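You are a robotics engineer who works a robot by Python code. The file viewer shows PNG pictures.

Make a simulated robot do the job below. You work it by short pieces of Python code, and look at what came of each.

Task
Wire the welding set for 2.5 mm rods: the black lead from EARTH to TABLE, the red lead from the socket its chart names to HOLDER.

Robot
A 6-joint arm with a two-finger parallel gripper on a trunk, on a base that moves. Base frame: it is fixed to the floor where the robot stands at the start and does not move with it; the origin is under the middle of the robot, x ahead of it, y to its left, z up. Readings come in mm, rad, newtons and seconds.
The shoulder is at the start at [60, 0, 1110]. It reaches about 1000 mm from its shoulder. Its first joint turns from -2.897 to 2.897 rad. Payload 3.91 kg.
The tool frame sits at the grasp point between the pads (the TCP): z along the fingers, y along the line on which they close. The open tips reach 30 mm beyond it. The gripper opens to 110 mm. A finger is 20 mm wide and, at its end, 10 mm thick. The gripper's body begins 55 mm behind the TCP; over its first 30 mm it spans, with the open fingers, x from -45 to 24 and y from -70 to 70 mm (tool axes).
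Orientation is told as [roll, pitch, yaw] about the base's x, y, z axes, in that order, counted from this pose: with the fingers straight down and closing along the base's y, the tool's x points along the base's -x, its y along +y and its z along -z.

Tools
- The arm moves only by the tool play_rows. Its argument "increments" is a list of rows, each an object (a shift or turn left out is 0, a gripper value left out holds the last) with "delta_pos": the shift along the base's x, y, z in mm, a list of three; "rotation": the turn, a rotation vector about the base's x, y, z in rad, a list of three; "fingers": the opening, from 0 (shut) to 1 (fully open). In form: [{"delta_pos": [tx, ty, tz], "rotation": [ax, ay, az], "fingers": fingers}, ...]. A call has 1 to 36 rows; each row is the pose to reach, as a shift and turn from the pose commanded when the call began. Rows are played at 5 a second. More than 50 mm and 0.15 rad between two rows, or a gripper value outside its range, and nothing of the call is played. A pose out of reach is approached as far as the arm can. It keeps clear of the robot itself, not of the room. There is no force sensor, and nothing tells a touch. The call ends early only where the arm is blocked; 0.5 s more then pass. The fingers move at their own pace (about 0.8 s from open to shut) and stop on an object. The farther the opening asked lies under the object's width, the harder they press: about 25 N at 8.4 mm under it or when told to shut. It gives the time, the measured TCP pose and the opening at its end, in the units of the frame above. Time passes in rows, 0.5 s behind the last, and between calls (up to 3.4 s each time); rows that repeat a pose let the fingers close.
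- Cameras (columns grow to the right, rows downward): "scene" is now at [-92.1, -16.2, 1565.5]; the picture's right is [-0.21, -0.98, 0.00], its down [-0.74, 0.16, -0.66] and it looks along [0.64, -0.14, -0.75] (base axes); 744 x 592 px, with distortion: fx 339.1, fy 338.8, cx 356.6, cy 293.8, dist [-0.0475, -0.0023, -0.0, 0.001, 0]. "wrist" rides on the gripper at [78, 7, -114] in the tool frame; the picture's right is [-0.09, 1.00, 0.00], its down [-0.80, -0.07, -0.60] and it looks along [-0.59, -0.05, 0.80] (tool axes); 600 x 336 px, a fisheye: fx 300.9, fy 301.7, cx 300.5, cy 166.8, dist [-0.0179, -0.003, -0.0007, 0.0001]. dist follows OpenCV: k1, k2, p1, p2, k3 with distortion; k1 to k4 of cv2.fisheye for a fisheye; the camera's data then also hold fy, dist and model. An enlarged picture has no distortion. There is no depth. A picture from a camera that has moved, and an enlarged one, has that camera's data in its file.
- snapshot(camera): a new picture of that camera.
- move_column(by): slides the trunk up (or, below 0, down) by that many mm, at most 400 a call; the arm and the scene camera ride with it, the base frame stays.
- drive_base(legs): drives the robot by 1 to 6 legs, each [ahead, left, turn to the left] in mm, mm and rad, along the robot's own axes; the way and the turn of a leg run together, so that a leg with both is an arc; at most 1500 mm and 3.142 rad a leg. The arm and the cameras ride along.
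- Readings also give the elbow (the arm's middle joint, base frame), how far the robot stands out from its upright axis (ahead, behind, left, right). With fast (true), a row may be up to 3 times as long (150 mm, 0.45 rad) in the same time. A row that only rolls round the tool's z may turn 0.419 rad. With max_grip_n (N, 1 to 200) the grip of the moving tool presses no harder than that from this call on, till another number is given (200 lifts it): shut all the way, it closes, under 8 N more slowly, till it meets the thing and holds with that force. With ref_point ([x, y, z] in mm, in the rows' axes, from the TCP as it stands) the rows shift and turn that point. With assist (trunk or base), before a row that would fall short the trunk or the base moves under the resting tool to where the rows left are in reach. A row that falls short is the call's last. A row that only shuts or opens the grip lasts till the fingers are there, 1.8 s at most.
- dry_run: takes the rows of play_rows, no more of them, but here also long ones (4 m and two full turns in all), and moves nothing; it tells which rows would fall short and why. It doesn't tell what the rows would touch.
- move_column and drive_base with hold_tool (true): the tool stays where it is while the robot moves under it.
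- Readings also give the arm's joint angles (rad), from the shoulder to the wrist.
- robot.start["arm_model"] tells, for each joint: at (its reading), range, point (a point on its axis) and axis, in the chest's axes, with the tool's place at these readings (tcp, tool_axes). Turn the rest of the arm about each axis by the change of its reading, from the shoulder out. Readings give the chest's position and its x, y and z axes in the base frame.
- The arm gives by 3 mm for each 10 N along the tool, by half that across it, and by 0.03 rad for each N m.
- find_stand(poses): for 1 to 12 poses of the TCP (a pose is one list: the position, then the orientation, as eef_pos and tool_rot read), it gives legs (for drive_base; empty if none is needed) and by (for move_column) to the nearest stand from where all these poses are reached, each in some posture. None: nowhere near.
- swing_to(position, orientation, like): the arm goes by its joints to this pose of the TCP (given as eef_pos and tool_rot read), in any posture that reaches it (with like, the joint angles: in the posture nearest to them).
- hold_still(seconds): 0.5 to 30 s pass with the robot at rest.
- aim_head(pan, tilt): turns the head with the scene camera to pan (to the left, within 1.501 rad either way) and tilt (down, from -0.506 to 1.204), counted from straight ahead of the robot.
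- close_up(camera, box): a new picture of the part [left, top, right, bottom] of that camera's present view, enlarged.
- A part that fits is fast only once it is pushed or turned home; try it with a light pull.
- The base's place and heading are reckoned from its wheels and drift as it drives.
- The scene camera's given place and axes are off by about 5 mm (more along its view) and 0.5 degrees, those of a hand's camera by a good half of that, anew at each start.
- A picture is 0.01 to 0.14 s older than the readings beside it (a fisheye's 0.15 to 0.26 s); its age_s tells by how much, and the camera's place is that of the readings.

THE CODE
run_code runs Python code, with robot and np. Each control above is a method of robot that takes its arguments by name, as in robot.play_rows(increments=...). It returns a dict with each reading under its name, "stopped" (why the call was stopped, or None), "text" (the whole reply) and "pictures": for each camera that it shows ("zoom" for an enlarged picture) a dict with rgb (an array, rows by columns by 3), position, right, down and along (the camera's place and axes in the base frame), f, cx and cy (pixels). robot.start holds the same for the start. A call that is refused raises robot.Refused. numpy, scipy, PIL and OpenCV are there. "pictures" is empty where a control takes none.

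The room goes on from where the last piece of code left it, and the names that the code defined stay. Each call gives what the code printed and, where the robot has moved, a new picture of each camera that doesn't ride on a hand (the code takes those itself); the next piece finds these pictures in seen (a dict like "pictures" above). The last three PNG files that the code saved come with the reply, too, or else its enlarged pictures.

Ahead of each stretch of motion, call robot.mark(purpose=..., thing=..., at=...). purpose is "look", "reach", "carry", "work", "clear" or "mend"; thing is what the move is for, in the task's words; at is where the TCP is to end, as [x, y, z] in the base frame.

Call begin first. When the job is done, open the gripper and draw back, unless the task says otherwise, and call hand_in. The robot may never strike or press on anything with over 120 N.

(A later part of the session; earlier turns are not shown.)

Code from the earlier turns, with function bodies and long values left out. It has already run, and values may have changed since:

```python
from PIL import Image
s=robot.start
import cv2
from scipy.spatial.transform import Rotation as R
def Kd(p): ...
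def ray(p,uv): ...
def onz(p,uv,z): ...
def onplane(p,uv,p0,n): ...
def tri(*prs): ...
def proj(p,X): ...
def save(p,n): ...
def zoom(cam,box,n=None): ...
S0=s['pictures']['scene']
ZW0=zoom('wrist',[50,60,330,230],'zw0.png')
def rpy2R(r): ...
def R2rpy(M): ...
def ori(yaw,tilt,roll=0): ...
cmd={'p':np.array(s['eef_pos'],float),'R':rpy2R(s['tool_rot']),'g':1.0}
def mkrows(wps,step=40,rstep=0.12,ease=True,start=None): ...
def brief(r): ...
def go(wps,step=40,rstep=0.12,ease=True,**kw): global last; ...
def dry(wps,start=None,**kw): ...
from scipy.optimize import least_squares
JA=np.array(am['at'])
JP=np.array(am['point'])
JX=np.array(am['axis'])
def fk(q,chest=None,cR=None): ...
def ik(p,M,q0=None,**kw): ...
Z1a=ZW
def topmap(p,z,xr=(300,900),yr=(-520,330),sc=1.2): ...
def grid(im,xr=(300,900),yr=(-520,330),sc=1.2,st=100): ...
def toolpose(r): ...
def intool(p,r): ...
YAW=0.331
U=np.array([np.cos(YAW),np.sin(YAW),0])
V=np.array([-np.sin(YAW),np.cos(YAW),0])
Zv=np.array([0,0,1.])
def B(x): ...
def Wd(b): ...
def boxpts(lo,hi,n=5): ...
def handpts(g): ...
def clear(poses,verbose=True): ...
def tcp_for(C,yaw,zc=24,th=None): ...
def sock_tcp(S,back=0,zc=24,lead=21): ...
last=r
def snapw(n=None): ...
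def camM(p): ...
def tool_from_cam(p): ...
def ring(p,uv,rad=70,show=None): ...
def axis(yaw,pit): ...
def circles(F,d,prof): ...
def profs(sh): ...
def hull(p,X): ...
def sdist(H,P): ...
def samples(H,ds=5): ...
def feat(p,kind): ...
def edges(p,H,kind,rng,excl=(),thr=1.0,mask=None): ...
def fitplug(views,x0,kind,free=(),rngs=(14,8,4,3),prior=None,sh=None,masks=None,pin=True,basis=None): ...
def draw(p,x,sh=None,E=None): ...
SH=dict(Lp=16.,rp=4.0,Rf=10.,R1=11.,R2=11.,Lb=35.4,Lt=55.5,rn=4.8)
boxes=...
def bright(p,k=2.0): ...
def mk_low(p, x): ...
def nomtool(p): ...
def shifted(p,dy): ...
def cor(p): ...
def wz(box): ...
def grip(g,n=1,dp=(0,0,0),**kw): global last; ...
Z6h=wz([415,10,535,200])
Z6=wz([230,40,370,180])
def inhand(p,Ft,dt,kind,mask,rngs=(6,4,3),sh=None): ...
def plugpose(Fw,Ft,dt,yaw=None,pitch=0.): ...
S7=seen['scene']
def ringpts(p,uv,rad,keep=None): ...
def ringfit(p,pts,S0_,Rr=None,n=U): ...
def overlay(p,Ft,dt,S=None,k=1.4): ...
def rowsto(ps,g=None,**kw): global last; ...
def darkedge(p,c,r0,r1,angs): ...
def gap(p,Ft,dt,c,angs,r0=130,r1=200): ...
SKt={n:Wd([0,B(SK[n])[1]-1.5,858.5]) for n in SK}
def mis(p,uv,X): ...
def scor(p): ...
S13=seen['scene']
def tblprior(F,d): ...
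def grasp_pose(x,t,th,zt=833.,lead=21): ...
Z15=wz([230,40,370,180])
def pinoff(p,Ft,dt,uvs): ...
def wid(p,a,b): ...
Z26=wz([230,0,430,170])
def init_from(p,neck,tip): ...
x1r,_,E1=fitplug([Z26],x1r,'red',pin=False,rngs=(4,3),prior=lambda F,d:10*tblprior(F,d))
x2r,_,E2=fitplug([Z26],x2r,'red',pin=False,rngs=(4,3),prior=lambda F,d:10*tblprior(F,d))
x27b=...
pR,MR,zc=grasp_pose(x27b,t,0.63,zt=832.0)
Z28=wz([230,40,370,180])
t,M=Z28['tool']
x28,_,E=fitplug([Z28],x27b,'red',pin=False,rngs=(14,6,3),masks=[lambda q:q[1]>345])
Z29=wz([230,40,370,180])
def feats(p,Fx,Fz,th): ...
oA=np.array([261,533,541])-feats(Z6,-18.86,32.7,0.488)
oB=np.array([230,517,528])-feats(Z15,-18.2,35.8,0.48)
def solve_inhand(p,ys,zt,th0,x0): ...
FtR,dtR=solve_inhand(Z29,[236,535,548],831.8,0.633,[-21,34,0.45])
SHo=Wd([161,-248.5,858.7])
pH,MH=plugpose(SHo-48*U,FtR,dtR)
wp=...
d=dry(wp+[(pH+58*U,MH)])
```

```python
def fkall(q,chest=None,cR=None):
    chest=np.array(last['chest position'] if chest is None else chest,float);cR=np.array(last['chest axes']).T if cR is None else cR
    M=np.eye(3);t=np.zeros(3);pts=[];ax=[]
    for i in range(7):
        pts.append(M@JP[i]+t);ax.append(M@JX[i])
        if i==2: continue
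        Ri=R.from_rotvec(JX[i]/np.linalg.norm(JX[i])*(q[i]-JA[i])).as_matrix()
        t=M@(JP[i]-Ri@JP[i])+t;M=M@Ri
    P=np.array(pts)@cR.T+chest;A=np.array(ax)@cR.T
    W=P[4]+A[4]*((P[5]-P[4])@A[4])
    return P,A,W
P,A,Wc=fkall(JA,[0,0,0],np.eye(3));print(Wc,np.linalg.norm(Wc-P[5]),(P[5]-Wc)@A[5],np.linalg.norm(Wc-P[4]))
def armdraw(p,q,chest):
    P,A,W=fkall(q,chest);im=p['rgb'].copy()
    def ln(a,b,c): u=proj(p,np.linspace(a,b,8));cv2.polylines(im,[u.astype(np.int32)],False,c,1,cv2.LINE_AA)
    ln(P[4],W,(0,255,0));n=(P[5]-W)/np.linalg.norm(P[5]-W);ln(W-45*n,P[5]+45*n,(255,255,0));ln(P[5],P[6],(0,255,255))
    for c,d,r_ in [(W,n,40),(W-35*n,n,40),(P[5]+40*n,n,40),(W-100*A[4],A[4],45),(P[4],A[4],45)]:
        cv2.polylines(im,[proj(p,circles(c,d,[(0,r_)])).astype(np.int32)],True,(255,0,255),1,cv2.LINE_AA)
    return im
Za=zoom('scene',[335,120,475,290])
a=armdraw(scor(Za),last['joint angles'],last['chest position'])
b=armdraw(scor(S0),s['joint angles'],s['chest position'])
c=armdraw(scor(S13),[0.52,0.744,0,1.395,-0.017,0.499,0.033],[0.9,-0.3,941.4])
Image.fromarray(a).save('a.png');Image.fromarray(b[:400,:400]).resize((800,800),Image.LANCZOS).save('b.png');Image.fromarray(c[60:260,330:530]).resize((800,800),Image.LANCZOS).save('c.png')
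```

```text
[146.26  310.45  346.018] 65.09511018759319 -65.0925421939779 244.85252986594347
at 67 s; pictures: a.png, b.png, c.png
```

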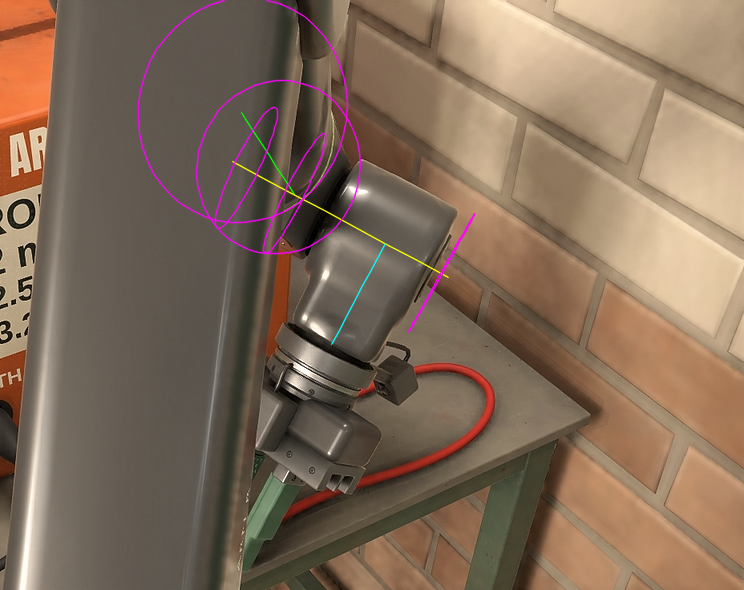

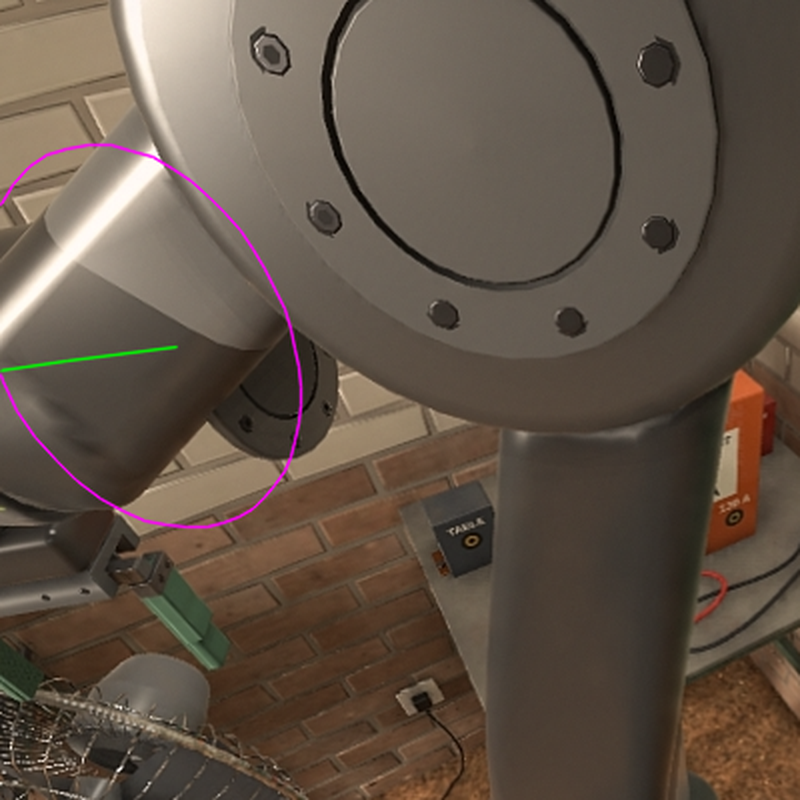

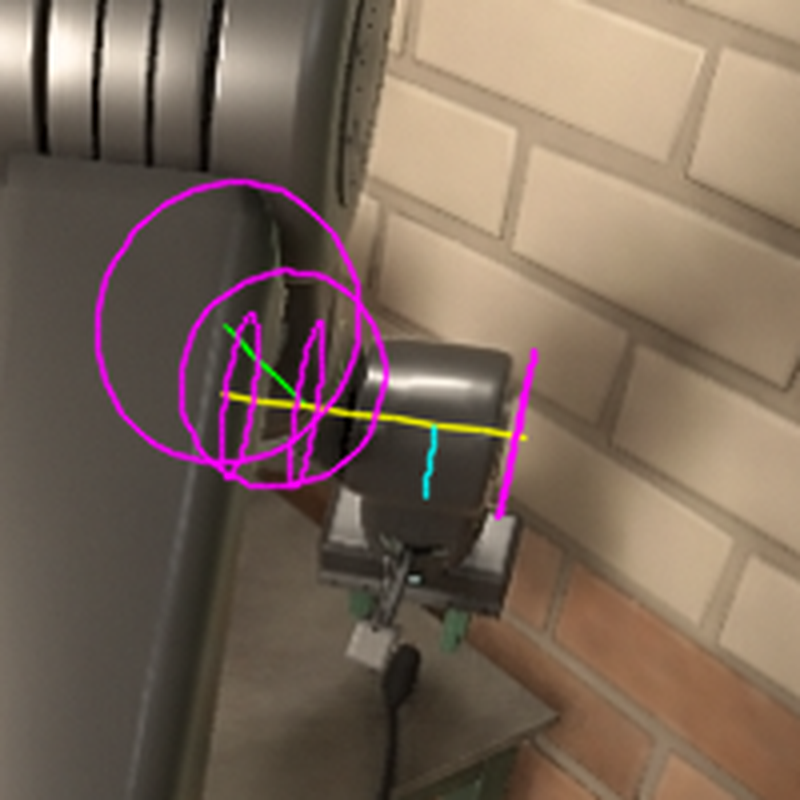

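```python
def bdist(pts,n): lo,hi=boxes[n];b=B(pts);return np.linalg.norm(np.maximum(0,np.maximum(np.array(lo)-b,b-np.array(hi))),axis=1).min()
def armparts(q,chest=None,cR=None):
    P,A,W=fkall(q,chest,cR);n=(P[5]-W)/np.linalg.norm(P[5]-W)
    return {'fore':circles(W,A[4],[(-s_,40) for s_ in np.arange(0,330,10)]),'house':circles(W,n,[(s_,39) for s_ in np.arange(-39,104,10.1)])}
def leanpose(Fw,Ft,dt,phi):
    M=R.from_rotvec(U*phi).as_matrix()@ori(YAW,np.arctan2(dt[2],-dt[0]));return np.array(Fw)-M@Ft,M
def clear2(poses,chest=None,cR=None,q=None,show=45):
    best={}
    for i,(p,M,g) in enumerate(poses):
        parts={k:v@M.T+p for k,v in handpts(g).items()};parts['wrist']=circles(p,M[:,2],[(-s_,46 if s_<135 else 38) for s_ in np.arange(70,210,10)])
        q,e=ik(p,M,q,chest=chest,cR=cR);parts.update(armparts(q,chest,cR))
        for k,pts in parts.items():
            for n in boxes:
                d=bdist(pts,n)
                if d<best.get((k,n),(1e9,))[0]: best[(k,n)]=(round(float(d),1),i)
    return {k[0]+'-'+k[1]:v for k,v in best.items() if v[0]<show},q.round(2),round(e,1)
print('welder top',B(onplane(Z6h,(412,258),Wd([0,0,0]),U)),B(onplane(cor(Z1a),(92,486),Wd([0,0,0]),U)))
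for h in (941,1040,1122):
    for phi in (0,0.12,0.2):
        ps=[leanpose(SHo-k*U,FtR,dtR,phi)+(0.19,) for k in (120,80,40,0)]
        print(h,phi,*clear2(ps,chest=[1,0,h],q=np.array([0.4,1,0,0.9,0.3,1,-0.8])))
```

```text
welder top [   0.    -147.536 1068.883] [   0.    -126.467 1066.904]
941 0 {'fing-holder': (7.2, 3), 'body-welder': (40.3, 3), 'body-holder': (39.0, 3), 'body-wall': (40.7, 3), 'fore-welder': (0.0, 2), 'house-welder': (1.1, 3)} [ 0.38  1.19  0.    0.42  0.3   1.21 -0.78] 0.0
941 0.12 {'fing-holder': (7.2, 3), 'fing-bench': (44.9, 0), 'body-holder': (36.0, 3), 'body-wall': (25.5, 0), 'wrist-wall': (38.4, 0), 'fore-welder': (0.0, 2), 'house-welder': (26.9, 3), 'house-wall': (22.1, 3)} [ 0.41  1.25  0.    0.28  0.38  1.37 -0.75] 0.0
941 0.2 {'fing-holder': (7.2, 3), 'fing-bench': (43.1, 0), 'body-holder': (34.6, 3), 'body-wall': (16.0, 0), 'wrist-holder': (43.9, 3), 'wrist-wall': (23.3, 0), 'fore-welder': (0.0, 3), 'house-welder': (43.5, 3), 'house-wall': (5.9, 3)} [ 0.43  1.3   0.    0.17  0.44  1.48 -0.71] 0.0
1040 0 {'fing-holder': (7.2, 3), 'body-welder': (40.3, 3), 'body-holder': (39.0, 3), 'body-wall': (40.7, 3), 'fore-welder': (0.0, 2), 'house-welder': (4.4, 3)} [ 0.38  1.29  0.    0.48  0.33  1.05 -0.83] 0.0
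1040 0.12 {'fing-holder': (7.2, 3), 'fing-bench': (44.9, 0), 'body-holder': (36.0, 3), 'body-wall': (25.5, 0), 'wrist-wall': (38.4, 0), 'fore-welder': (0.0, 3), 'house-welder': (31.0, 3), 'house-wall': (22.2, 3)} [ 0.41  1.35  0.    0.35  0.4   1.21 -0.82] 0.0
1040 0.2 {'fing-holder': (7.2, 3), 'fing-bench': (43.1, 0), 'body-holder': (34.6, 3), 'body-wall': (16.0, 0), 'wrist-holder': (43.9, 3), 'wrist-wall': (23.3, 0), 'fore-welder': (0.0, 3), 'house-wall': (6.0, 3)} [ 0.43  1.39  0.    0.25  0.45  1.32 -0.79] 0.0
1122 0 {'fing-holder': (7.2, 3), 'body-welder': (40.3, 3), 'body-holder': (39.0, 3), 'body-wall': (40.7, 3), 'fore-welder': (0.0, 3), 'house-welder': (7.0, 3)} [ 0.39  1.4   0.    0.47  0.35  0.95 -0.87] 0.0
1122 0.12 {'fing-holder': (7.2, 3), 'fing-bench': (44.9, 0), 'body-holder': (36.0, 3), 'body-wall': (25.5, 0), 'wrist-wall': (38.4, 0), 'fore-welder': (3.8, 3), 'house-welder': (33.9, 3), 'house-wall': (22.4, 3)} [ 0.41  1.46  0.    0.33  0.42  1.12 -0.86] 0.0
1122 0.2 {'fing-holder': (7.2, 3), 'fing-bench': (43.1, 0), 'body-holder': (34.6, 3), 'body-wall': (16.0, 0), 'wrist-holder': (43.9, 3), 'wrist-wall': (23.3, 0), 'fore-welder': (2.2, 3), 'house-wall': (6.2, 3)} [ 0.43  1.51  0.    0.23  0.46  1.24 -0.83] 0.0
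at 67 s; pictures: none, as the robot has not moved
```

```python
print('base now',B([0,0,0]))
print('door frame foot',B(onz(scor(S7),(457,412),0)),B(onz(scor(S7),(466,420),0)),'door foot',B(onz(scor(S7),(540,520),0)),B(onz(scor(S7),(590,585),0)),'leg',B(onz(scor(S7),(416,376),0)),'FL leg',B(onz(cor(ZW0),(500,124),0)))
pR2,MR2,_=grasp_pose(x2r,cmd['p'],0.55)
p90,M90=plugpose(SKt['90']-48*U,FtR,dtR)
for bu,bv in [(-530,150),(-480,150),(-530,80),(-480,80),(-480,20)]:
    for h in (941,1040,1120):
        c=Wd([bu,bv,h]);phi=0.11
        ps=[leanpose(SHo-k*U,FtR,dtR,phi)+(0.19,) for k in (120,60,0)]
        a,q,e=clear2(ps,chest=c,q=np.array([0.1,1,0,0.9,0.1,1,-0.4]),show=60)
        q2,e2=ik(pR2,MR2,[0,0.7,0,1.5,0.4,1,-1.9],chest=c);q3,e3=ik(p90,M90,[0,0.5,0,1.8,0,0.4,-0.3],chest=c)
        print(bu,bv,h,{k:v[0] for k,v in a.items() if k[:4] in('fore','hous')},q,e,'| red2',q2.round(2)[[3,5]],round(e2),'| 90A',q3.round(2)[[1,3,4,5]],round(e3))
```

```text
base now [-530.16   302.835    0.   ]
door frame foot [-375.516 -338.027    0.   ] [-421.291 -346.766    0.   ] door foot [-833.957 -322.123    0.   ] [-1057.098  -314.651    -0.   ] leg [-151.438 -293.315    0.   ] FL leg [-151.168  315.82     0.   ]
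-530 150 941 {'fore-welder': 7.2, 'house-welder': 21.8, 'house-wall': 24.2} [ 0.24  0.96  0.    0.88  0.38  1.01 -0.7 ] 0.0 | red2 [1.62 1.12] 0 | 90A [0.4  1.89 0.32 0.45] 0
-530 150 1040 {'fore-welder': 23.8, 'house-welder': 26.5, 'house-wall': 24.1} [ 0.24  1.08  0.    0.92  0.43  0.86 -0.78] 0.0 | red2 [1.62 0.94] 0 | 90A [0.65 1.89 0.68 0.24] 0
-530 150 1120 {'fore-welder': 32.9, 'house-welder': 30.9, 'house-wall': 24.4} [ 0.24  1.21  0.    0.9   0.47  0.76 -0.85] 0.0 | red2 [1.58 0.84] 0 | 90A [0.86 1.82 1.29 0.19] 0
-480 150 941 {'fore-welder': 14.9, 'house-welder': 26.4, 'house-wall': 24.1} [ 0.28  0.87  0.    1.03  0.41  0.96 -0.78] 0.0 | red2 [1.75 1.09] 0 | 90A [0.32 2.   0.38 0.44] 0
-480 150 1040 {'fore-welder': 31.1, 'house-welder': 32.8, 'house-wall': 24.6} [ 0.28  1.01  0.    1.07  0.47  0.8  -0.88] 0.0 | red2 [1.75 0.89] 0 | 90A [0.6  1.99 0.88 0.24] 0
-480 150 1120 {'fore-welder': 40.7, 'fore-wall': 59.5, 'house-welder': 39.1, 'house-wall': 25.3} [ 0.29  1.14  0.    1.06  0.53  0.7  -0.96] 0.0 | red2 [1.7  0.78] 0 | 90A [0.85 1.93 1.62 0.24] 0
-530 80 941 {'fore-welder': 16.0, 'house-welder': 18.5, 'house-wall': 24.1} [ 0.14  0.87  0.    1.05  0.37  0.9  -0.63] 0.0 | red2 [1.7  1.03] 0 | 90A [0.36 2.   0.13 0.35] 0
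-530 80 1040 {'fore-welder': 29.5, 'house-welder': 23.3, 'house-wall': 24.1} [ 0.14  1.01  0.    1.08  0.43  0.74 -0.72] 0.0 | red2 [1.7  0.85] 0 | 90A [0.62 1.99 0.57 0.11] 0
-530 80 1120 {'fore-welder': 37.2, 'house-welder': 28.3, 'house-wall': 24.2} [ 0.14  1.14  0.    1.07  0.5   0.64 -0.81] 0.0 | red2 [1.65 0.75] 0 | 90A [0.85 1.9  1.73 0.14] 0
-480 80 941 {'fore-welder': 22.0, 'house-welder': 22.4, 'house-wall': 24.2} [ 0.18  0.79  0.    1.2   0.4   0.85 -0.71] 0.0 | red2 [1.83 0.99] 0 | 90A [0.27 2.12 0.18 0.32] 0
-480 80 1040 {'fore-welder': 35.8, 'house-welder': 29.4, 'house-wall': 24.3} [ 0.18  0.94  0.    1.23  0.49  0.68 -0.83] 0.0 | red2 [1.83 0.8 ] 0 | 90A [0.57 2.07 0.92 0.12] 0
-480 80 1120 {'fore-welder': 44.8, 'fore-wall': 56.0, 'house-welder': 37.0, 'house-wall': 25.0} [ 0.19  1.08  0.    1.21  0.57  0.58 -0.94] 0.0 | red2 [1.77 0.7 ] 0 | 90A [0.86 2.06 2.24 0.27] 0
-480 20 941 {'fore-welder': 25.2, 'house-welder': 18.4, 'house-wall': 24.1} [ 0.08  0.73  0.    1.31  0.39  0.76 -0.63] 0.0 | red2 [1.88 0.91] 0 | 90A [ 0.25  2.22 -0.18  0.24] 0
-480 20 1040 {'fore-welder': 36.7, 'house-welder': 25.3, 'house-wall': 24.1} [ 0.09  0.89  0.    1.34  0.49  0.59 -0.76] 0.0 | red2 [1.87 0.73] 0 | 90A [ 0.57  2.17  0.51 -0.05] 1
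-480 20 1120 {'fore-welder': 45.2, 'fore-wall': 53.1, 'house-welder': 34.1, 'house-wall': 24.7} [ 0.09  1.04  0.    1.32  0.6   0.49 -0.9 ] 0.0 | red2 [1.81 0.64] 0 | 90A [ 0.9   2.23  0.1  -0.43] 0
at 67 s; pictures: none, as the robot has not moved
```

```python
def holder_path(p0,M0,S,phi=0.11):
    pH,MH=leanpose(S-48*U,FtR,dtR,phi);Rl=lambda f:R.from_rotvec(U*f).as_matrix()
    return [(Wd([-135,-85,905]),ori(1.55,0.55)),(Wd([-100,-185,912]),Rl(0.03)@ori(0.9,0.48)),(Wd([-40,-243,900]),Rl(0.08)@ori(0.42,0.45)),(pH-50*U+[0,0,6],MH),(pH,MH)]
st=dict(cmd,p=cmd['p']+[0,0,70])
for bu,bv in [(-480,130),(-470,130)]:
    c=Wd([bu,bv,1011]);wp=holder_path(st['p'],st['R'],SHo)
    print(c,*clear2([(st['p'],st['R'],0.19)]+[(p,M,0.19) for p,M,g in mkrows(wp+[(wp[-1][0]+48*U,wp[-1][1])],start=st)[1]],chest=c))
    for th in (0.42,0.48):
        for k in (48,0):
            p,M=plugpose(SKt['90']-k*U,FtR,np.array([-np.cos(th),0,np.sin(th)]));print('  90A',th,k,ik(p,M,[0,0.5,0,1.8,0,0.4,-0.3],chest=c))
    print('  red2',*clear2([(pR2,MR2,0.3)],chest=c,q=np.array([0,0.7,0,1.5,0.4,1,-1.9])))
```

```text
[ 103.607 -147.151 1011.   ] {'fing-holder': (7.2, 21), 'body-holder': (36.2, 21), 'body-wall': (26.8, 21), 'wrist-wall': (39.8, 21), 'fore-welder': (28.8, 21), 'house-welder': (29.9, 21), 'house-wall': (24.3, 21)} [ 0.26  0.94  0.    1.12  0.45  0.81 -0.83] 0.0
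  90A 0.42 48 (array([ 0.007,  0.501,  0.   ,  2.036,  0.586,  0.245, -0.884]), np.float64(2.3989877075244035e-13))
  90A 0.42 0 (array([-0.053,  0.559,  0.   ,  1.94 ,  0.444,  0.26 , -0.687]), np.float64(4.829817663876177e-13))
  90A 0.48 48 (array([ 0.06 ,  0.502,  0.   ,  2.031,  0.847,  0.236, -1.184]), np.float64(2.6428666996772963e-12))
  90A 0.48 0 (array([-0.02 ,  0.558,  0.   ,  1.94 ,  0.665,  0.229, -0.931]), np.float64(3.43847916694687e-13))
  red2 {'fing-bench': (2.2, 0), 'body-welder': (19.4, 0), 'wrist-welder': (35.0, 0), 'fore-welder': (0.2, 0), 'house-welder': (0.0, 0)} [ 0.06  0.76  0.    1.78  0.67  0.92 -2.41] 0.0
[ 113.064 -143.901 1011.   ] {'fing-holder': (7.2, 21), 'body-holder': (36.2, 21), 'body-wall': (26.8, 21), 'wrist-wall': (39.8, 21), 'fore-welder': (30.2, 21), 'house-welder': (30.7, 0), 'house-wall': (24.4, 21)} [ 0.27  0.93  0.    1.15  0.46  0.8  -0.85] 0.0
  90A 0.42 48 (array([ 0.023,  0.489,  0.   ,  2.054,  0.619,  0.244, -0.93 ]), np.float64(2.6806303887755804e-13))
  90A 0.42 0 (array([-0.042,  0.547,  0.   ,  1.961,  0.472,  0.255, -0.724]), np.float64(3.6715213299445583e-13))
  90A 0.48 48 (array([ 0.08 ,  0.491,  0.   ,  2.05 ,  0.884,  0.24 , -1.24 ]), np.float64(2.7931328730174684e-13))
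  90A 0.48 0 (array([-0.005,  0.546,  0.   ,  1.96 ,  0.702,  0.229, -0.981]), np.float64(1.547112194214884e-13))
  red2 {'fing-bench': (2.2, 0), 'body-welder': (19.4, 0), 'wrist-welder': (35.0, 0), 'fore-welder': (0.0, 0), 'house-welder': (0.0, 0)} [ 0.07  0.75  0.    1.81  0.67  0.91 -2.43] 0.0
at 67 s; pictures: none, as the robot has not moved
```

```python
def grasp_lean(x,th,phi,zt=833.,lead=21):
    d=axis(x[3],0);C=x[:3]-lead*axis(x[3],x[4]);M0=ori(x[3],th);zc=(zt-C[2])/np.cos(th);M=R.from_rotvec(d*phi).as_matrix()@M0
    return C-zc*M[:,2]+[0,0,abs(phi)*16],M
for bu,bv,h in [(-530,303,941),(-480,130,1011),(-480,130,941),(-530,130,1040),(-480,170,1040)]:
    c=Wd([bu,bv,h])
    for th in (0.42,0.55):
        for phi in (0,-0.1,-0.18):
            p,M=grasp_lean(x2r,th,phi);a,q,e=clear2([(p,M,0.3)],chest=c,q=np.array([0,0.7,0,1.5,0.4,1,-1.9]),show=80)
            print(bu,bv,h,th,phi,{k:v[0] for k,v in a.items() if 'welder' in k},q)
```

```text
-530 303 941 0.42 0 {'fing-welder': 47.1, 'body-welder': 18.8, 'wrist-welder': 34.3, 'cam-welder': 70.0, 'fore-welder': 8.4, 'house-welder': 0.0} [ 0.27  0.76  0.    1.41  0.38  1.22 -2.3 ]
-530 303 941 0.42 -0.1 {'fing-welder': 47.0, 'body-welder': 27.2, 'wrist-welder': 43.1, 'cam-welder': 78.6, 'fore-welder': 26.4, 'house-welder': 1.4} [ 0.3   0.73  0.    1.46  0.44  1.15 -2.39]
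-530 303 941 0.42 -0.18 {'fing-welder': 46.8, 'body-welder': 33.3, 'wrist-welder': 50.3, 'fore-welder': 40.7, 'house-welder': 16.4} [ 0.32  0.71  0.    1.49  0.5   1.1  -2.47]
-530 303 941 0.55 0 {'fing-welder': 47.1, 'body-welder': 19.4, 'wrist-welder': 35.0, 'cam-welder': 70.6, 'fore-welder': 6.7, 'house-welder': 0.0} [ 0.32  0.81  0.    1.35  0.46  1.34 -2.36]
-530 303 941 0.55 -0.1 {'fing-welder': 47.3, 'body-welder': 27.5, 'wrist-welder': 43.4, 'cam-welder': 77.7, 'fore-welder': 24.1, 'house-welder': 0.0} [ 0.34  0.78  0.    1.39  0.52  1.28 -2.45]
-530 303 941 0.55 -0.18 {'fing-welder': 46.9, 'body-welder': 32.6, 'wrist-welder': 50.2, 'fore-welder': 38.0, 'house-welder': 14.3} [ 0.37  0.77  0.    1.42  0.57  1.23 -2.53]
-480 130 1011 0.42 0 {'fing-welder': 47.1, 'body-welder': 18.8, 'wrist-welder': 34.3, 'cam-welder': 70.0, 'fore-welder': 4.3, 'house-welder': 0.0} [-0.01  0.72  0.    1.83  0.58  0.8  -2.29]
-480 130 1011 0.42 -0.1 {'fing-welder': 47.0, 'body-welder': 27.2, 'wrist-welder': 43.1, 'cam-welder': 78.6, 'fore-welder': 20.4, 'house-welder': 0.0} [ 0.01  0.7   0.    1.87  0.68  0.73 -2.43]
-480 130 1011 0.42 -0.18 {'fing-welder': 46.8, 'body-welder': 33.3, 'wrist-welder': 50.3, 'fore-welder': 33.1, 'house-welder': 13.5} [ 0.04  0.68  0.    1.9   0.77  0.68 -2.56]
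-480 130 1011 0.55 0 {'fing-welder': 47.1, 'body-welder': 19.4, 'wrist-welder': 35.0, 'cam-welder': 70.6, 'fore-welder': 0.2, 'house-welder': 0.0} [ 0.06  0.76  0.    1.78  0.67  0.92 -2.41]
-480 130 1011 0.55 -0.1 {'fing-welder': 47.3, 'body-welder': 27.5, 'wrist-welder': 43.4, 'cam-welder': 77.7, 'fore-welder': 16.3, 'house-welder': 0.0} [ 0.09  0.74  0.    1.82  0.75  0.86 -2.55]
-480 130 1011 0.55 -0.18 {'fing-welder': 46.9, 'body-welder': 32.6, 'wrist-welder': 50.2, 'fore-welder': 29.2, 'house-welder': 10.7} [ 0.12  0.73  0.    1.85  0.83  0.82 -2.67]
-480 130 941 0.42 0 {'fing-welder': 47.1, 'body-welder': 18.8, 'wrist-welder': 34.3, 'cam-welder': 70.0, 'fore-welder': 14.8, 'house-welder': 0.0} [-0.02  0.55  0.    1.82  0.5   0.95 -2.16]
-480 130 941 0.42 -0.1 {'fing-welder': 47.0, 'body-welder': 27.2, 'wrist-welder': 43.1, 'cam-welder': 78.6, 'fore-welder': 32.0, 'house-welder': 7.3} [ 0.    0.51  0.    1.86  0.57  0.88 -2.27]
-480 130 941 0.42 -0.18 {'fing-welder': 46.8, 'body-welder': 33.3, 'wrist-welder': 50.3, 'fore-welder': 45.4, 'house-welder': 20.9} [ 0.02  0.49  0.    1.89  0.64  0.82 -2.37]
-480 130 941 0.55 0 {'fing-welder': 47.1, 'body-welder': 19.4, 'wrist-welder': 35.0, 'cam-welder': 70.6, 'fore-welder': 9.7, 'house-welder': 0.0} [ 0.06  0.59  0.    1.78  0.6   1.06 -2.28]
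-480 130 941 0.55 -0.1 {'fing-welder': 47.3, 'body-welder': 27.5, 'wrist-welder': 43.4, 'cam-welder': 77.7, 'fore-welder': 26.3, 'house-welder': 2.1} [ 0.08  0.56  0.    1.82  0.67  1.   -2.39]
-480 130 941 0.55 -0.18 {'fing-welder': 46.9, 'body-welder': 32.6, 'wrist-welder': 50.2, 'fore-welder': 39.3, 'house-welder': 15.7} [ 0.1   0.54  0.    1.85  0.73  0.95 -2.49]
-530 130 1040 0.42 0 {'fing-welder': 47.1, 'body-welder': 18.8, 'wrist-welder': 34.3, 'cam-welder': 70.0, 'fore-welder': 6.5, 'house-welder': 0.0} [-0.05  0.84  0.    1.69  0.59  0.8  -2.25]
-530 130 1040 0.42 -0.1 {'fing-welder': 47.0, 'body-welder': 27.2, 'wrist-welder': 43.1, 'cam-welder': 78.6, 'fore-welder': 22.6, 'house-welder': 1.4} [-0.03  0.81  0.    1.74  0.68  0.72 -2.39]
-530 130 1040 0.42 -0.18 {'fing-welder': 46.8, 'body-welder': 33.3, 'wrist-welder': 50.3, 'fore-welder': 35.0, 'house-welder': 14.7} [-0.01  0.8   0.    1.77  0.78  0.67 -2.52]
-530 130 1040 0.55 0 {'fing-welder': 47.1, 'body-welder': 19.4, 'wrist-welder': 35.0, 'cam-welder': 70.6, 'fore-welder': 2.6, 'house-welder': 0.0} [ 0.02  0.87  0.    1.65  0.68  0.92 -2.37]
-530 130 1040 0.55 -0.1 {'fing-welder': 47.3, 'body-welder': 27.5, 'wrist-welder': 43.4, 'cam-welder': 77.7, 'fore-welder': 18.4, 'house-welder': 0.0} [ 0.04  0.85  0.    1.69  0.76  0.85 -2.51]
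-530 130 1040 0.55 -0.18 {'fing-welder': 46.9, 'body-welder': 32.6, 'wrist-welder': 50.2, 'fore-welder': 31.0, 'house-welder': 11.6} [ 0.06  0.84  0.    1.72  0.84  0.81 -2.63]
-480 170 1040 0.42 0 {'fing-welder': 47.1, 'body-welder': 18.8, 'wrist-welder': 34.3, 'cam-welder': 70.0, 'fore-welder': 0.0, 'house-welder': 0.0} [ 0.08  0.81  0.    1.77  0.56  0.79 -2.38]
-480 170 1040 0.42 -0.1 {'fing-welder': 47.0, 'body-welder': 27.2, 'wrist-welder': 43.1, 'cam-welder': 78.6, 'fore-welder': 15.5, 'house-welder': 0.0} [ 0.11  0.79  0.    1.81  0.67  0.73 -2.53]
-480 170 1040 0.42 -0.18 {'fing-welder': 46.8, 'body-welder': 33.3, 'wrist-welder': 50.3, 'fore-welder': 28.6, 'house-welder': 11.1} [ 0.14  0.78  0.    1.84  0.76  0.69 -2.67]
-480 170 1040 0.55 0 {'fing-welder': 47.1, 'body-welder': 19.4, 'wrist-welder': 35.0, 'cam-welder': 70.6, 'fore-welder': 0.0, 'house-welder': 0.0} [ 0.15  0.85  0.    1.72  0.64  0.92 -2.48]
-480 170 1040 0.55 -0.1 {'fing-welder': 47.3, 'body-welder': 27.5, 'wrist-welder': 43.4, 'cam-welder': 77.7, 'fore-welder': 12.7, 'house-welder': 0.0} [ 0.18  0.84  0.    1.76  0.72  0.87 -2.62]
-480 170 1040 0.55 -0.18 {'fing-welder': 46.9, 'body-welder': 32.6, 'wrist-welder': 50.2, 'fore-welder': 25.9, 'house-welder': 9.5} [ 0.21  0.83  0.    1.79  0.8   0.84 -2.75]
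at 67 s; pictures: none, as the robot has not moved
```

```python
robot.mark(purpose='carry',thing='red lead to HOLDER',at=(cmd['p']+[0,0,70]).tolist())
r=robot.move_column(by=70);last=r;brief(r);cmd['p']=cmd['p']+[0,0,70]
bx,by,bh=r['robot x, y, heading'];dv=np.array([103.6-bx,-147.2-by]);leg=[float(dv@[np.cos(bh),np.sin(bh)]),float(dv@[-np.sin(bh),np.cos(bh)]),0.0];print(leg)
r=robot.drive_base(legs=[leg],hold_tool=True);last=r;print(r['text']);print(cmd['p'],R2rpy(cmd['R']))
W30=cor(snapw('w.png'))
```

```text
t 68.7 pos [453.2, -170.1, 900.7] rot [0.002, -0.636, 2.082] w 20.9 stopped None
  q [0.429, 0.819, 0.0, 1.389, 0.356, 1.477, -2.646] elbow [313.4, -116.0, 1339.0] chest [2.1, -1.6, 1009.6]
[104.6376981735429, -147.27865466842957, 0.0]
time: 73.0
eef_pos: [455.0, -175.1, 900.3]
tool_rot: [0.005, -0.635, 2.079]
width: 20.9
joint angles: [0.195, 0.588, 0.0, 1.854, 0.504, 1.196, -2.587]
elbow: [360.1, -194.1, 1392.7]
trunk travel left (down, up): [-425.0, 115.0]
robot x, y, heading: [105.2, -154.3, -0.004]
stands out: [503.0, 280.0, 280.0, 280.0]
chest position: [106.3, -153.6, 1009.7]
chest axes: [[1.0, -0.0018, -0.0009], [0.0018, 1.0, 0.0004], [0.0009, -0.0004, 1.0]]
head pan, tilt: [-0.216, 0.855]
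[ 453.204 -168.728  902.   ] [ 0.    -0.63   2.085]
at 73 s; pictures: scene, w.png
```

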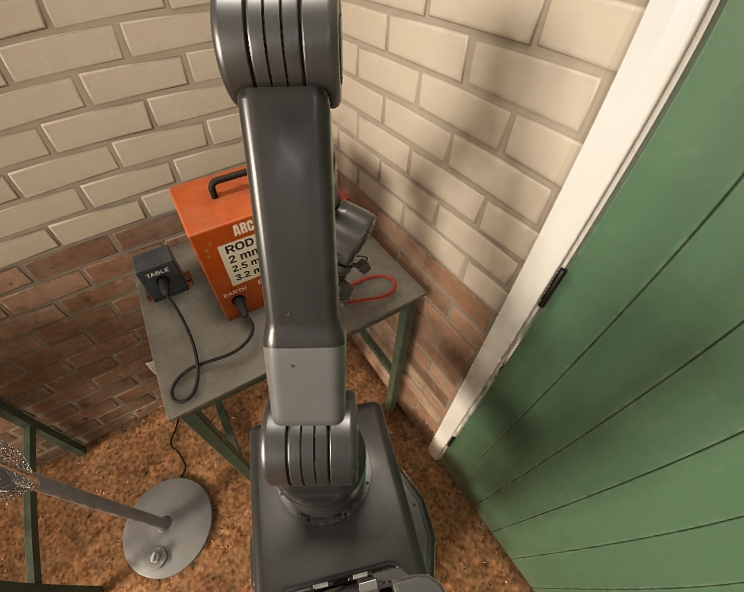

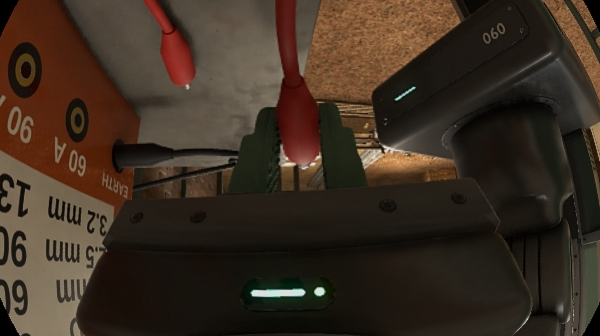

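```python
cmd['p']=np.array([455.0,-174.8,901.3]);cmd['R']=ori(2.082,0.632)
D={}
for n,uv in [('90',(25,67)),('60',(78,119))]:
    p=wz([max(0,uv[0]-32),uv[1]-36,uv[0]+32,uv[1]+36]);u0=proj(p,SKt[n])[0];e=ring(p,u0,200);rad=max(e[0][1])*0.75
    pp=ringpts(p,e[0][0],rad);c,_,er=ringfit(p,pp,SKt[n],Rr=9.62);c2=onz(p,e[0][0],858.5);print(n,B(c),B(c2),B(SKt[n]),er,len(pp));D[n]=(p,e[0][0])
o1,v1=ray(*D['90']);o2,v2=ray(*D['60'])
f=lambda x:np.r_[np.cross(SKt['90']+x-o1,v1),np.cross(SKt['60']+x-o2,v2)]
dr=least_squares(f,np.zeros(3));print('drift',dr.x@U,dr.x@V,dr.x[2],dr.fun)
Z30=wz([230,40,370,180]);Z30e=wz([95,120,195,200]);Image.fromarray(np.hstack([overlay(Z30,FtR,dtR,k=1.2)[:,600:],bright(Z30e,1.6)])).save('a.png')
```

```text
90 [ -2.277 -41.459 858.229] [ -2.271 -42.279 858.5  ] [ -0.    -40.135 858.5  ] 0.026347382544006592 87
60 [ -2.172  26.821 858.398] [ -2.078  26.416 858.5  ] [  0.     28.837 858.5  ] 0.014341575309639865 90
drift -1.3469877744022127 -1.4918864894745492 -0.5449119790362983 [-0.037  0.036  0.015  0.042 -0.025 -0.021]
at 73 s; pictures: a.png
```

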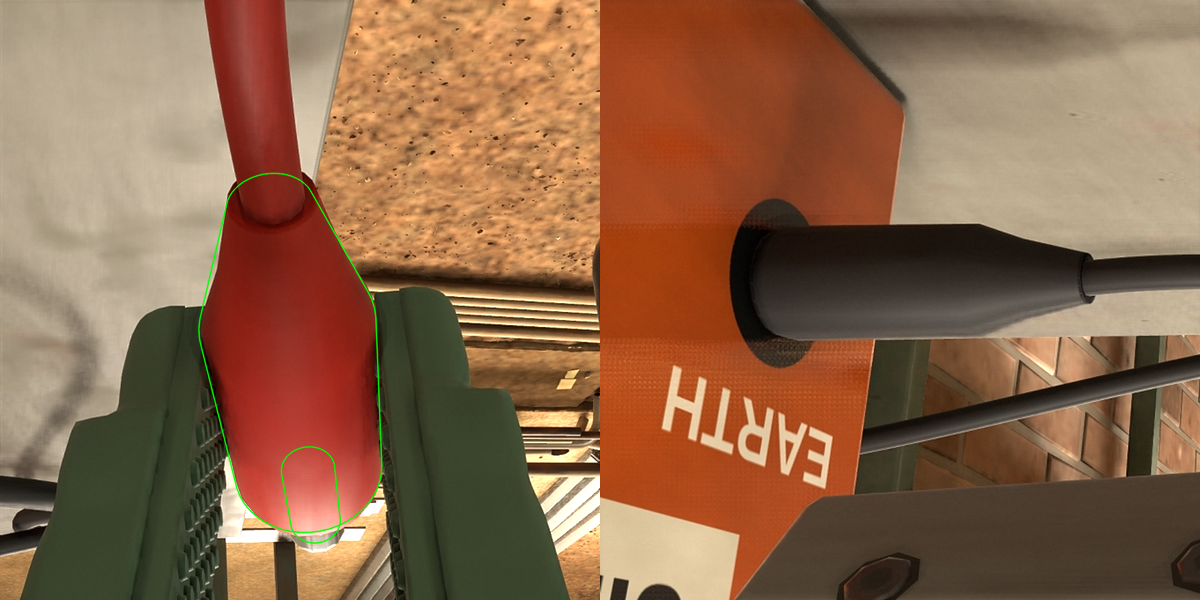

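```python
SHo2=SHo-1.3*U-1.5*V
wp=holder_path(cmd['p'],cmd['R'],SHo2)
print(*clear2([(p,M,0.19) for p,M,g in mkrows(wp+[(wp[-1][0]+48*U,wp[-1][1])])[1]]));d=dry(wp+[(wp[-1][0]+58*U,wp[-1][1])])
if 'every row' in d['text']:
    robot.mark(purpose='carry',thing='red lead to HOLDER',at=(wp[-1][0]+48*U).tolist())
    r=go(wp,step=32,rstep=0.11)
    W31=cor(snapw('w.png'));Z31=wz([230,40,370,180]);Z31b=wz([270,140,330,200])
    Image.fromarray(np.hstack([overlay(Z31,FtR,dtR)[:,600:],overlay(Z31b,FtR,dtR,SHo2)])).save('a.png');print(W31['tool'][0],cmd['p'])
```

```text
{'fing-holder': (8.5, 20), 'body-holder': (37.4, 20), 'body-wall': (25.3, 20), 'wrist-wall': (38.3, 20), 'fore-welder': (30.4, 20), 'house-welder': (31.1, 20), 'house-wall': (22.8, 20)} [ 0.25  0.93  0.    1.14  0.46  0.8  -0.83] 0.0
21 every row is in reach
t 77.7 pos [758.6, -325.8, 878.1] rot [0.121, -0.44, 0.277] w 20.9 stopped None
  q [0.298, 0.867, 0.0, 1.265, 0.503, 0.761, -0.93] elbow [448.5, -240.8, 1325.0] chest [106.3, -153.9, 1010.3]
[ 756.544 -323.929  880.464] [ 758.987 -325.909  879.045]
at 78 s; pictures: scene, w.png, a.png
```

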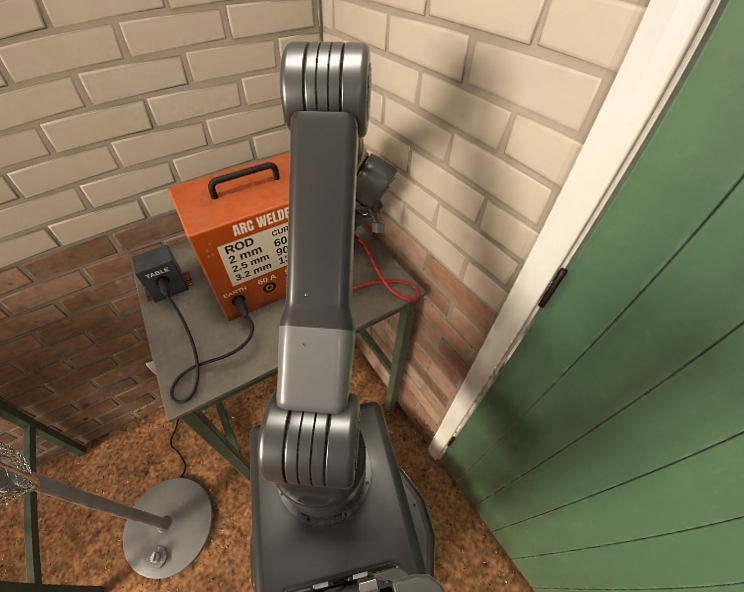

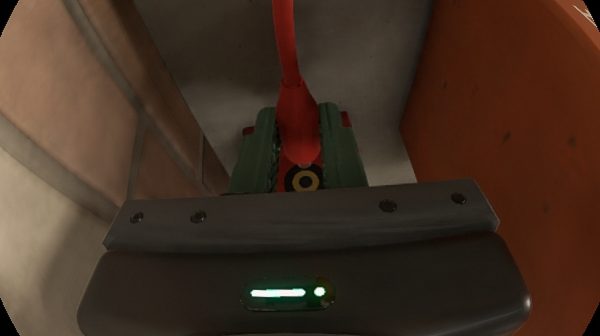

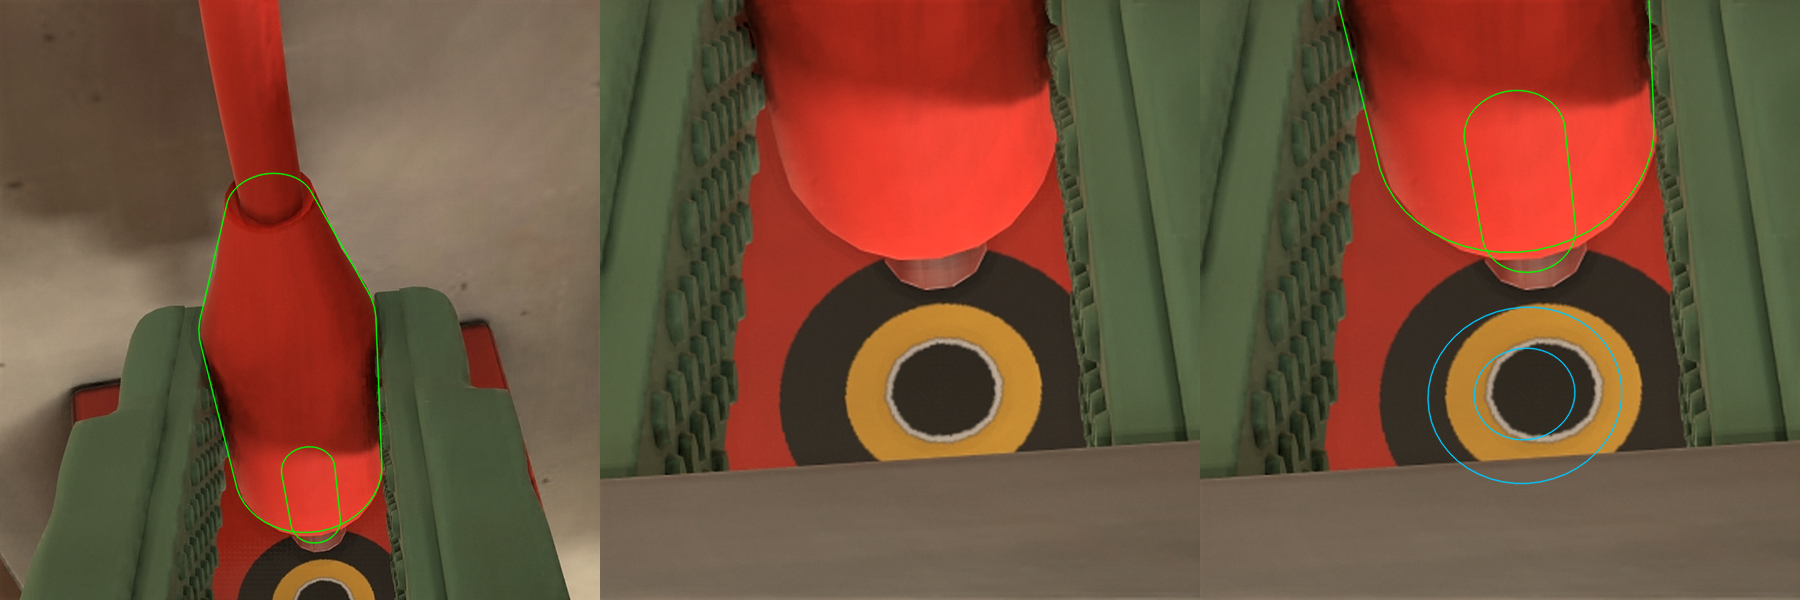

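```python
def resolve(p,ys,Ft,dt):
    C0=Ft-20*dt
    def f(x):
        d=np.array([-np.cos(x[2]),0,np.sin(x[2])]);C=np.array([x[0],-0.2,x[1]])-20*d
        return np.r_[(feats(p,*x)+(oA+oB)/2-ys)/1.5,(C-C0)[[0,2]]/0.4]
    o=least_squares(f,[Ft[0],Ft[2],np.arctan2(dt[2],-dt[0])]);print(o.x,o.fun);return np.array([o.x[0],-0.2,o.x[1]]),np.array([-np.cos(o.x[2]),0,np.sin(o.x[2])])
FtR0,dtR0=FtR,dtR
FtR,dtR=resolve(Z31,[231.5,536.5,551],FtR0,dtR0)
pts=ringpts(Z31b,(344,391),125,keep=lambda q:q[1]<448);SH1,_,e=ringfit(Z31b,pts,SHo2,Rr=9.62);print(B(SH1),e,len(pts))
T=pinoff(Z31b,FtR,dtR,[(302,281),(332,290),(361,286),(380,268)])
t,M=Z31b['tool'];print('tip',B(T),'dir',(M@dtR)@V,(M@dtR)[2])
delta=SH1-3.5*U-T;print(delta@U,delta@V,delta[2])
# level the plug about its pin end
dw=M@dtR;rv=np.cross(dw,U);rv*=0.8;Rc=R.from_rotvec(rv).as_matrix();arm_=T-t
pnew=cmd['p']+delta+arm_-Rc@arm_;print(rv)
r=go([(pnew,Rc@cmd['R'])],step=12)
Z32=wz([270,125,335,190]);Image.fromarray(overlay(Z32,FtR,dtR,SH1)).save('a.png')
```

```text
[-18.563  30.949   0.424] [ 0.132 -0.57   0.421  0.02  -0.072]
[ 157.831 -248.126  859.632] 0.017656947637334497 64
pin end off [0.569 0.125] [ 0.101 -0.142  0.064  0.028]
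tip [ 127.039 -246.836  860.917] dir -0.0014121429737969224 0.01721524924013072
27.292294943441597 -1.289860774290025 -1.28477723303331
[-0.004  0.013  0.001]
t 79.2 pos [785.0, -318.0, 877.8] rot [0.121, -0.427, 0.279] w 20.9 stopped None
  q [0.271, 0.909, 0.0, 1.187, 0.463, 0.791, -0.864] elbow [462.9, -238.1, 1310.5] chest [106.3, -153.9, 1010.3]
at 79 s; pictures: scene, a.png
```

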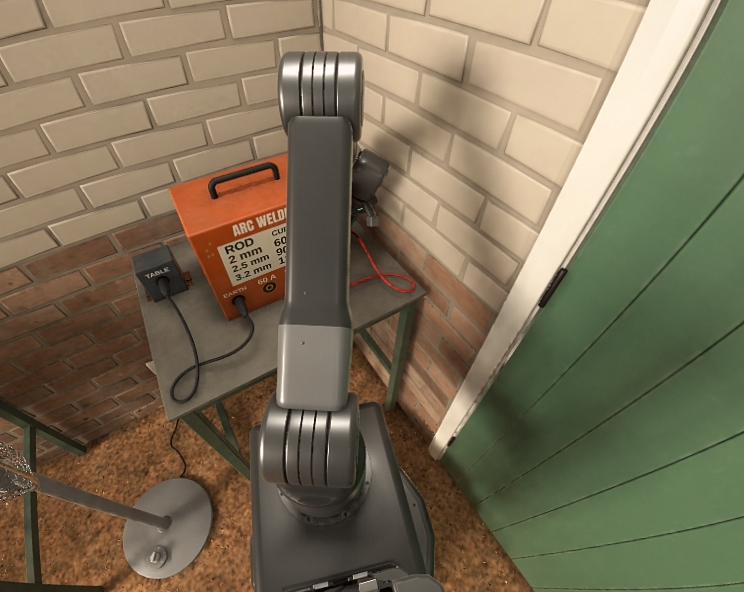

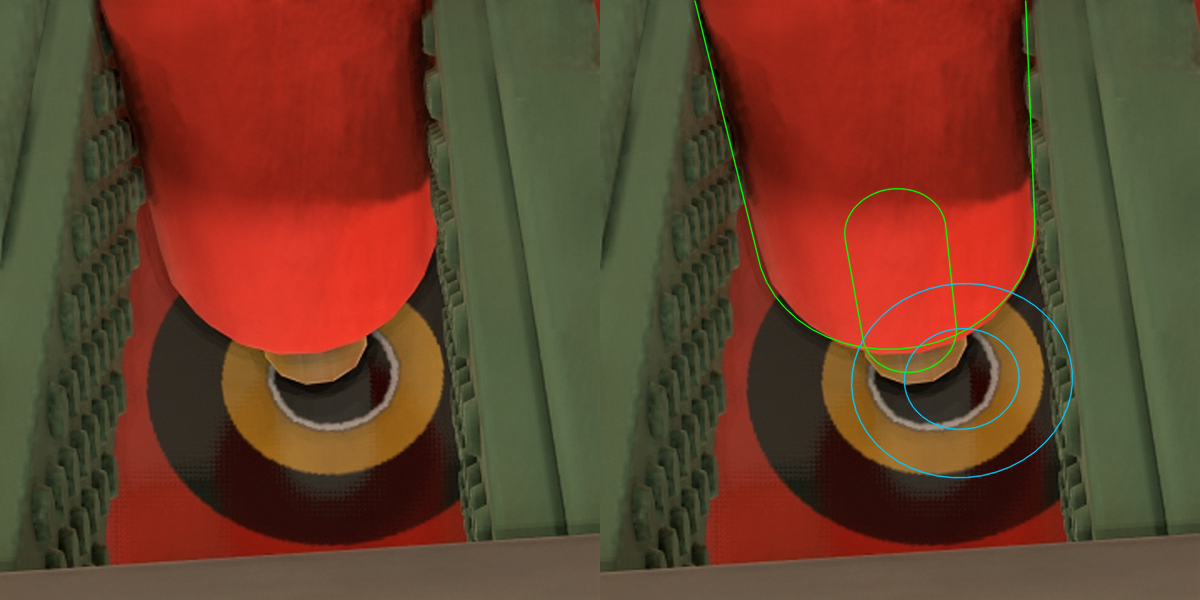

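```python
pts=ringpts(Z32,(333,377),135,keep=lambda q:q[1]>365 or (q[0]>425 and q[1]>320));SH2,_,e=ringfit(Z32,pts,SH1,Rr=9.61);print(B(SH2),e,len(pts))
T=pinoff(Z32,FtR,dtR,[(281,373),(311,384),(342,379),(362,360)]);print(B(T),B(SH2)-B(T))
```

```text
[ 156.581 -250.587  859.505] 0.01803436594391794 54
pin end off [0.601 0.059] [ 0.092 -0.1    0.017  0.051]
[ 153.589 -251.382  857.871] [2.992 0.794 1.635]
at 79 s; pictures: none, as the robot has not moved
```

```python
p0=cmd['p']+0.8*V+1.4*Zv
robot.mark(purpose='work',thing='red plug into HOLDER',at=(p0+20*U).tolist())
r=rowsto([p0+U*k for k in (0.5,3,7,12,17,21,24.5,27.5,29.5,31)])
Z33=wz([260,110,345,195]);t,M=Z33['tool'];print('cmd',B(cmd['p']),'read',B(r['eef_pos']),'cam',B(t),'F',B(t+M@FtR))
print(gap(Z33,FtR,dtR,(296,280),np.linspace(0.85,2.4,30)))
Image.fromarray(overlay(Z33,FtR,dtR,t+M@FtR,k=1.6)).save('a.png')
```

```text
t 81.4 pos [801.3, -312.6, 881.3] rot [0.127, -0.4, 0.279] w 20.9 stopped None
  q [0.243, 0.946, 0.0, 1.11, 0.414, 0.846, -0.789] elbow [477.0, -230.8, 1304.8] chest [103.1, -154.1, 1008.3]
cmd [ 140.279 -252.589  879.805] read [ 126.052 -253.21   881.3  ] cam [ 125.658 -252.89   880.334] F [ 154.744 -250.62   859.091]
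(array([1.511, 0.381]), np.float64(0.025132256941409636))
at 81 s; pictures: scene, a.png
```

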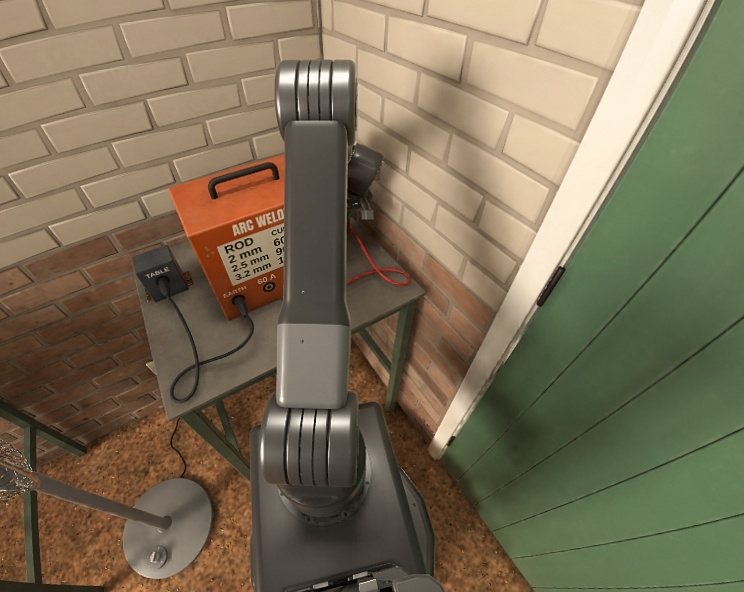

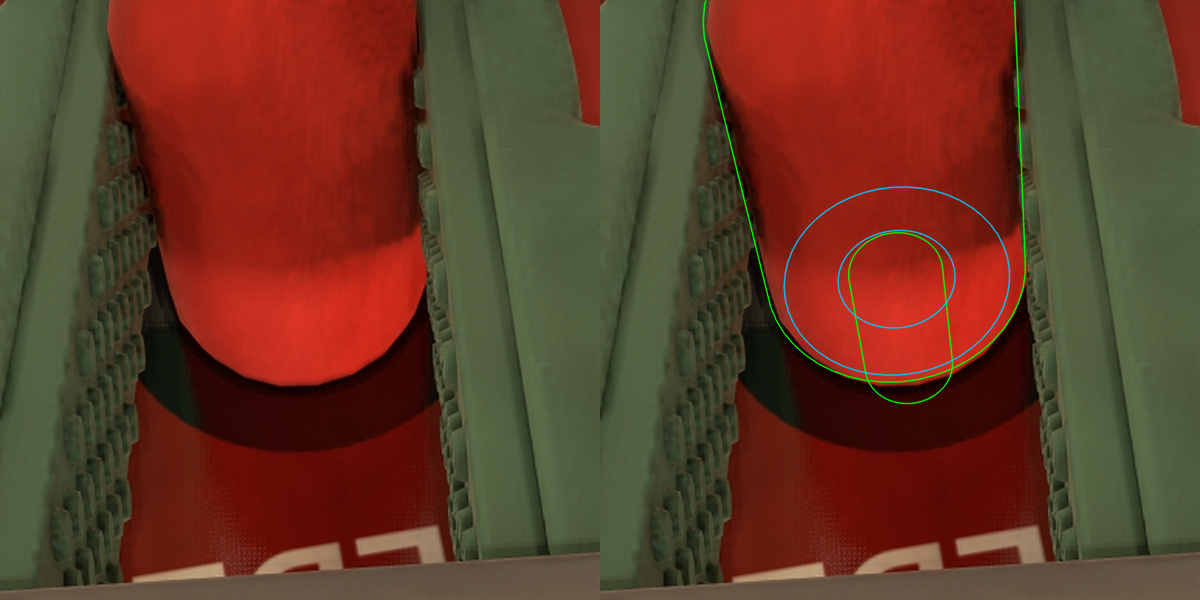

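```python
r=rowsto([cmd['p']-U*k for k in (7,13,16.3)])
Z34=wz([260,110,345,195]);t,M=Z34['tool'];print('cmd',B(cmd['p']),'read',B(r['eef_pos']),'cam',B(t))
print(gap(Z34,FtR,dtR,(296,280),np.linspace(0.85,2.4,30)))
Image.fromarray(np.hstack([bright(Z33,1.8),bright(Z34,1.8)])).save('a.png')
Zs7=zoom('scene',[230,220,430,380],'b.png')
```

```text
t 82.3 pos [800.9, -313.0, 878.6] rot [0.119, -0.421, 0.279] w 20.9 stopped None
  q [0.251, 0.929, 0.0, 1.141, 0.438, 0.81, -0.82] elbow [470.3, -230.1, 1306.4] chest [108.9, -153.6, 1009.6]
cmd [ 123.979 -252.589  879.805] read [ 125.544 -253.459  878.6  ] cam [ 125.622 -251.578  879.775]
(array([1.53 , 0.263]), np.float64(0.021465716746499552))
at 82 s; pictures: scene, a.png, b.png
```

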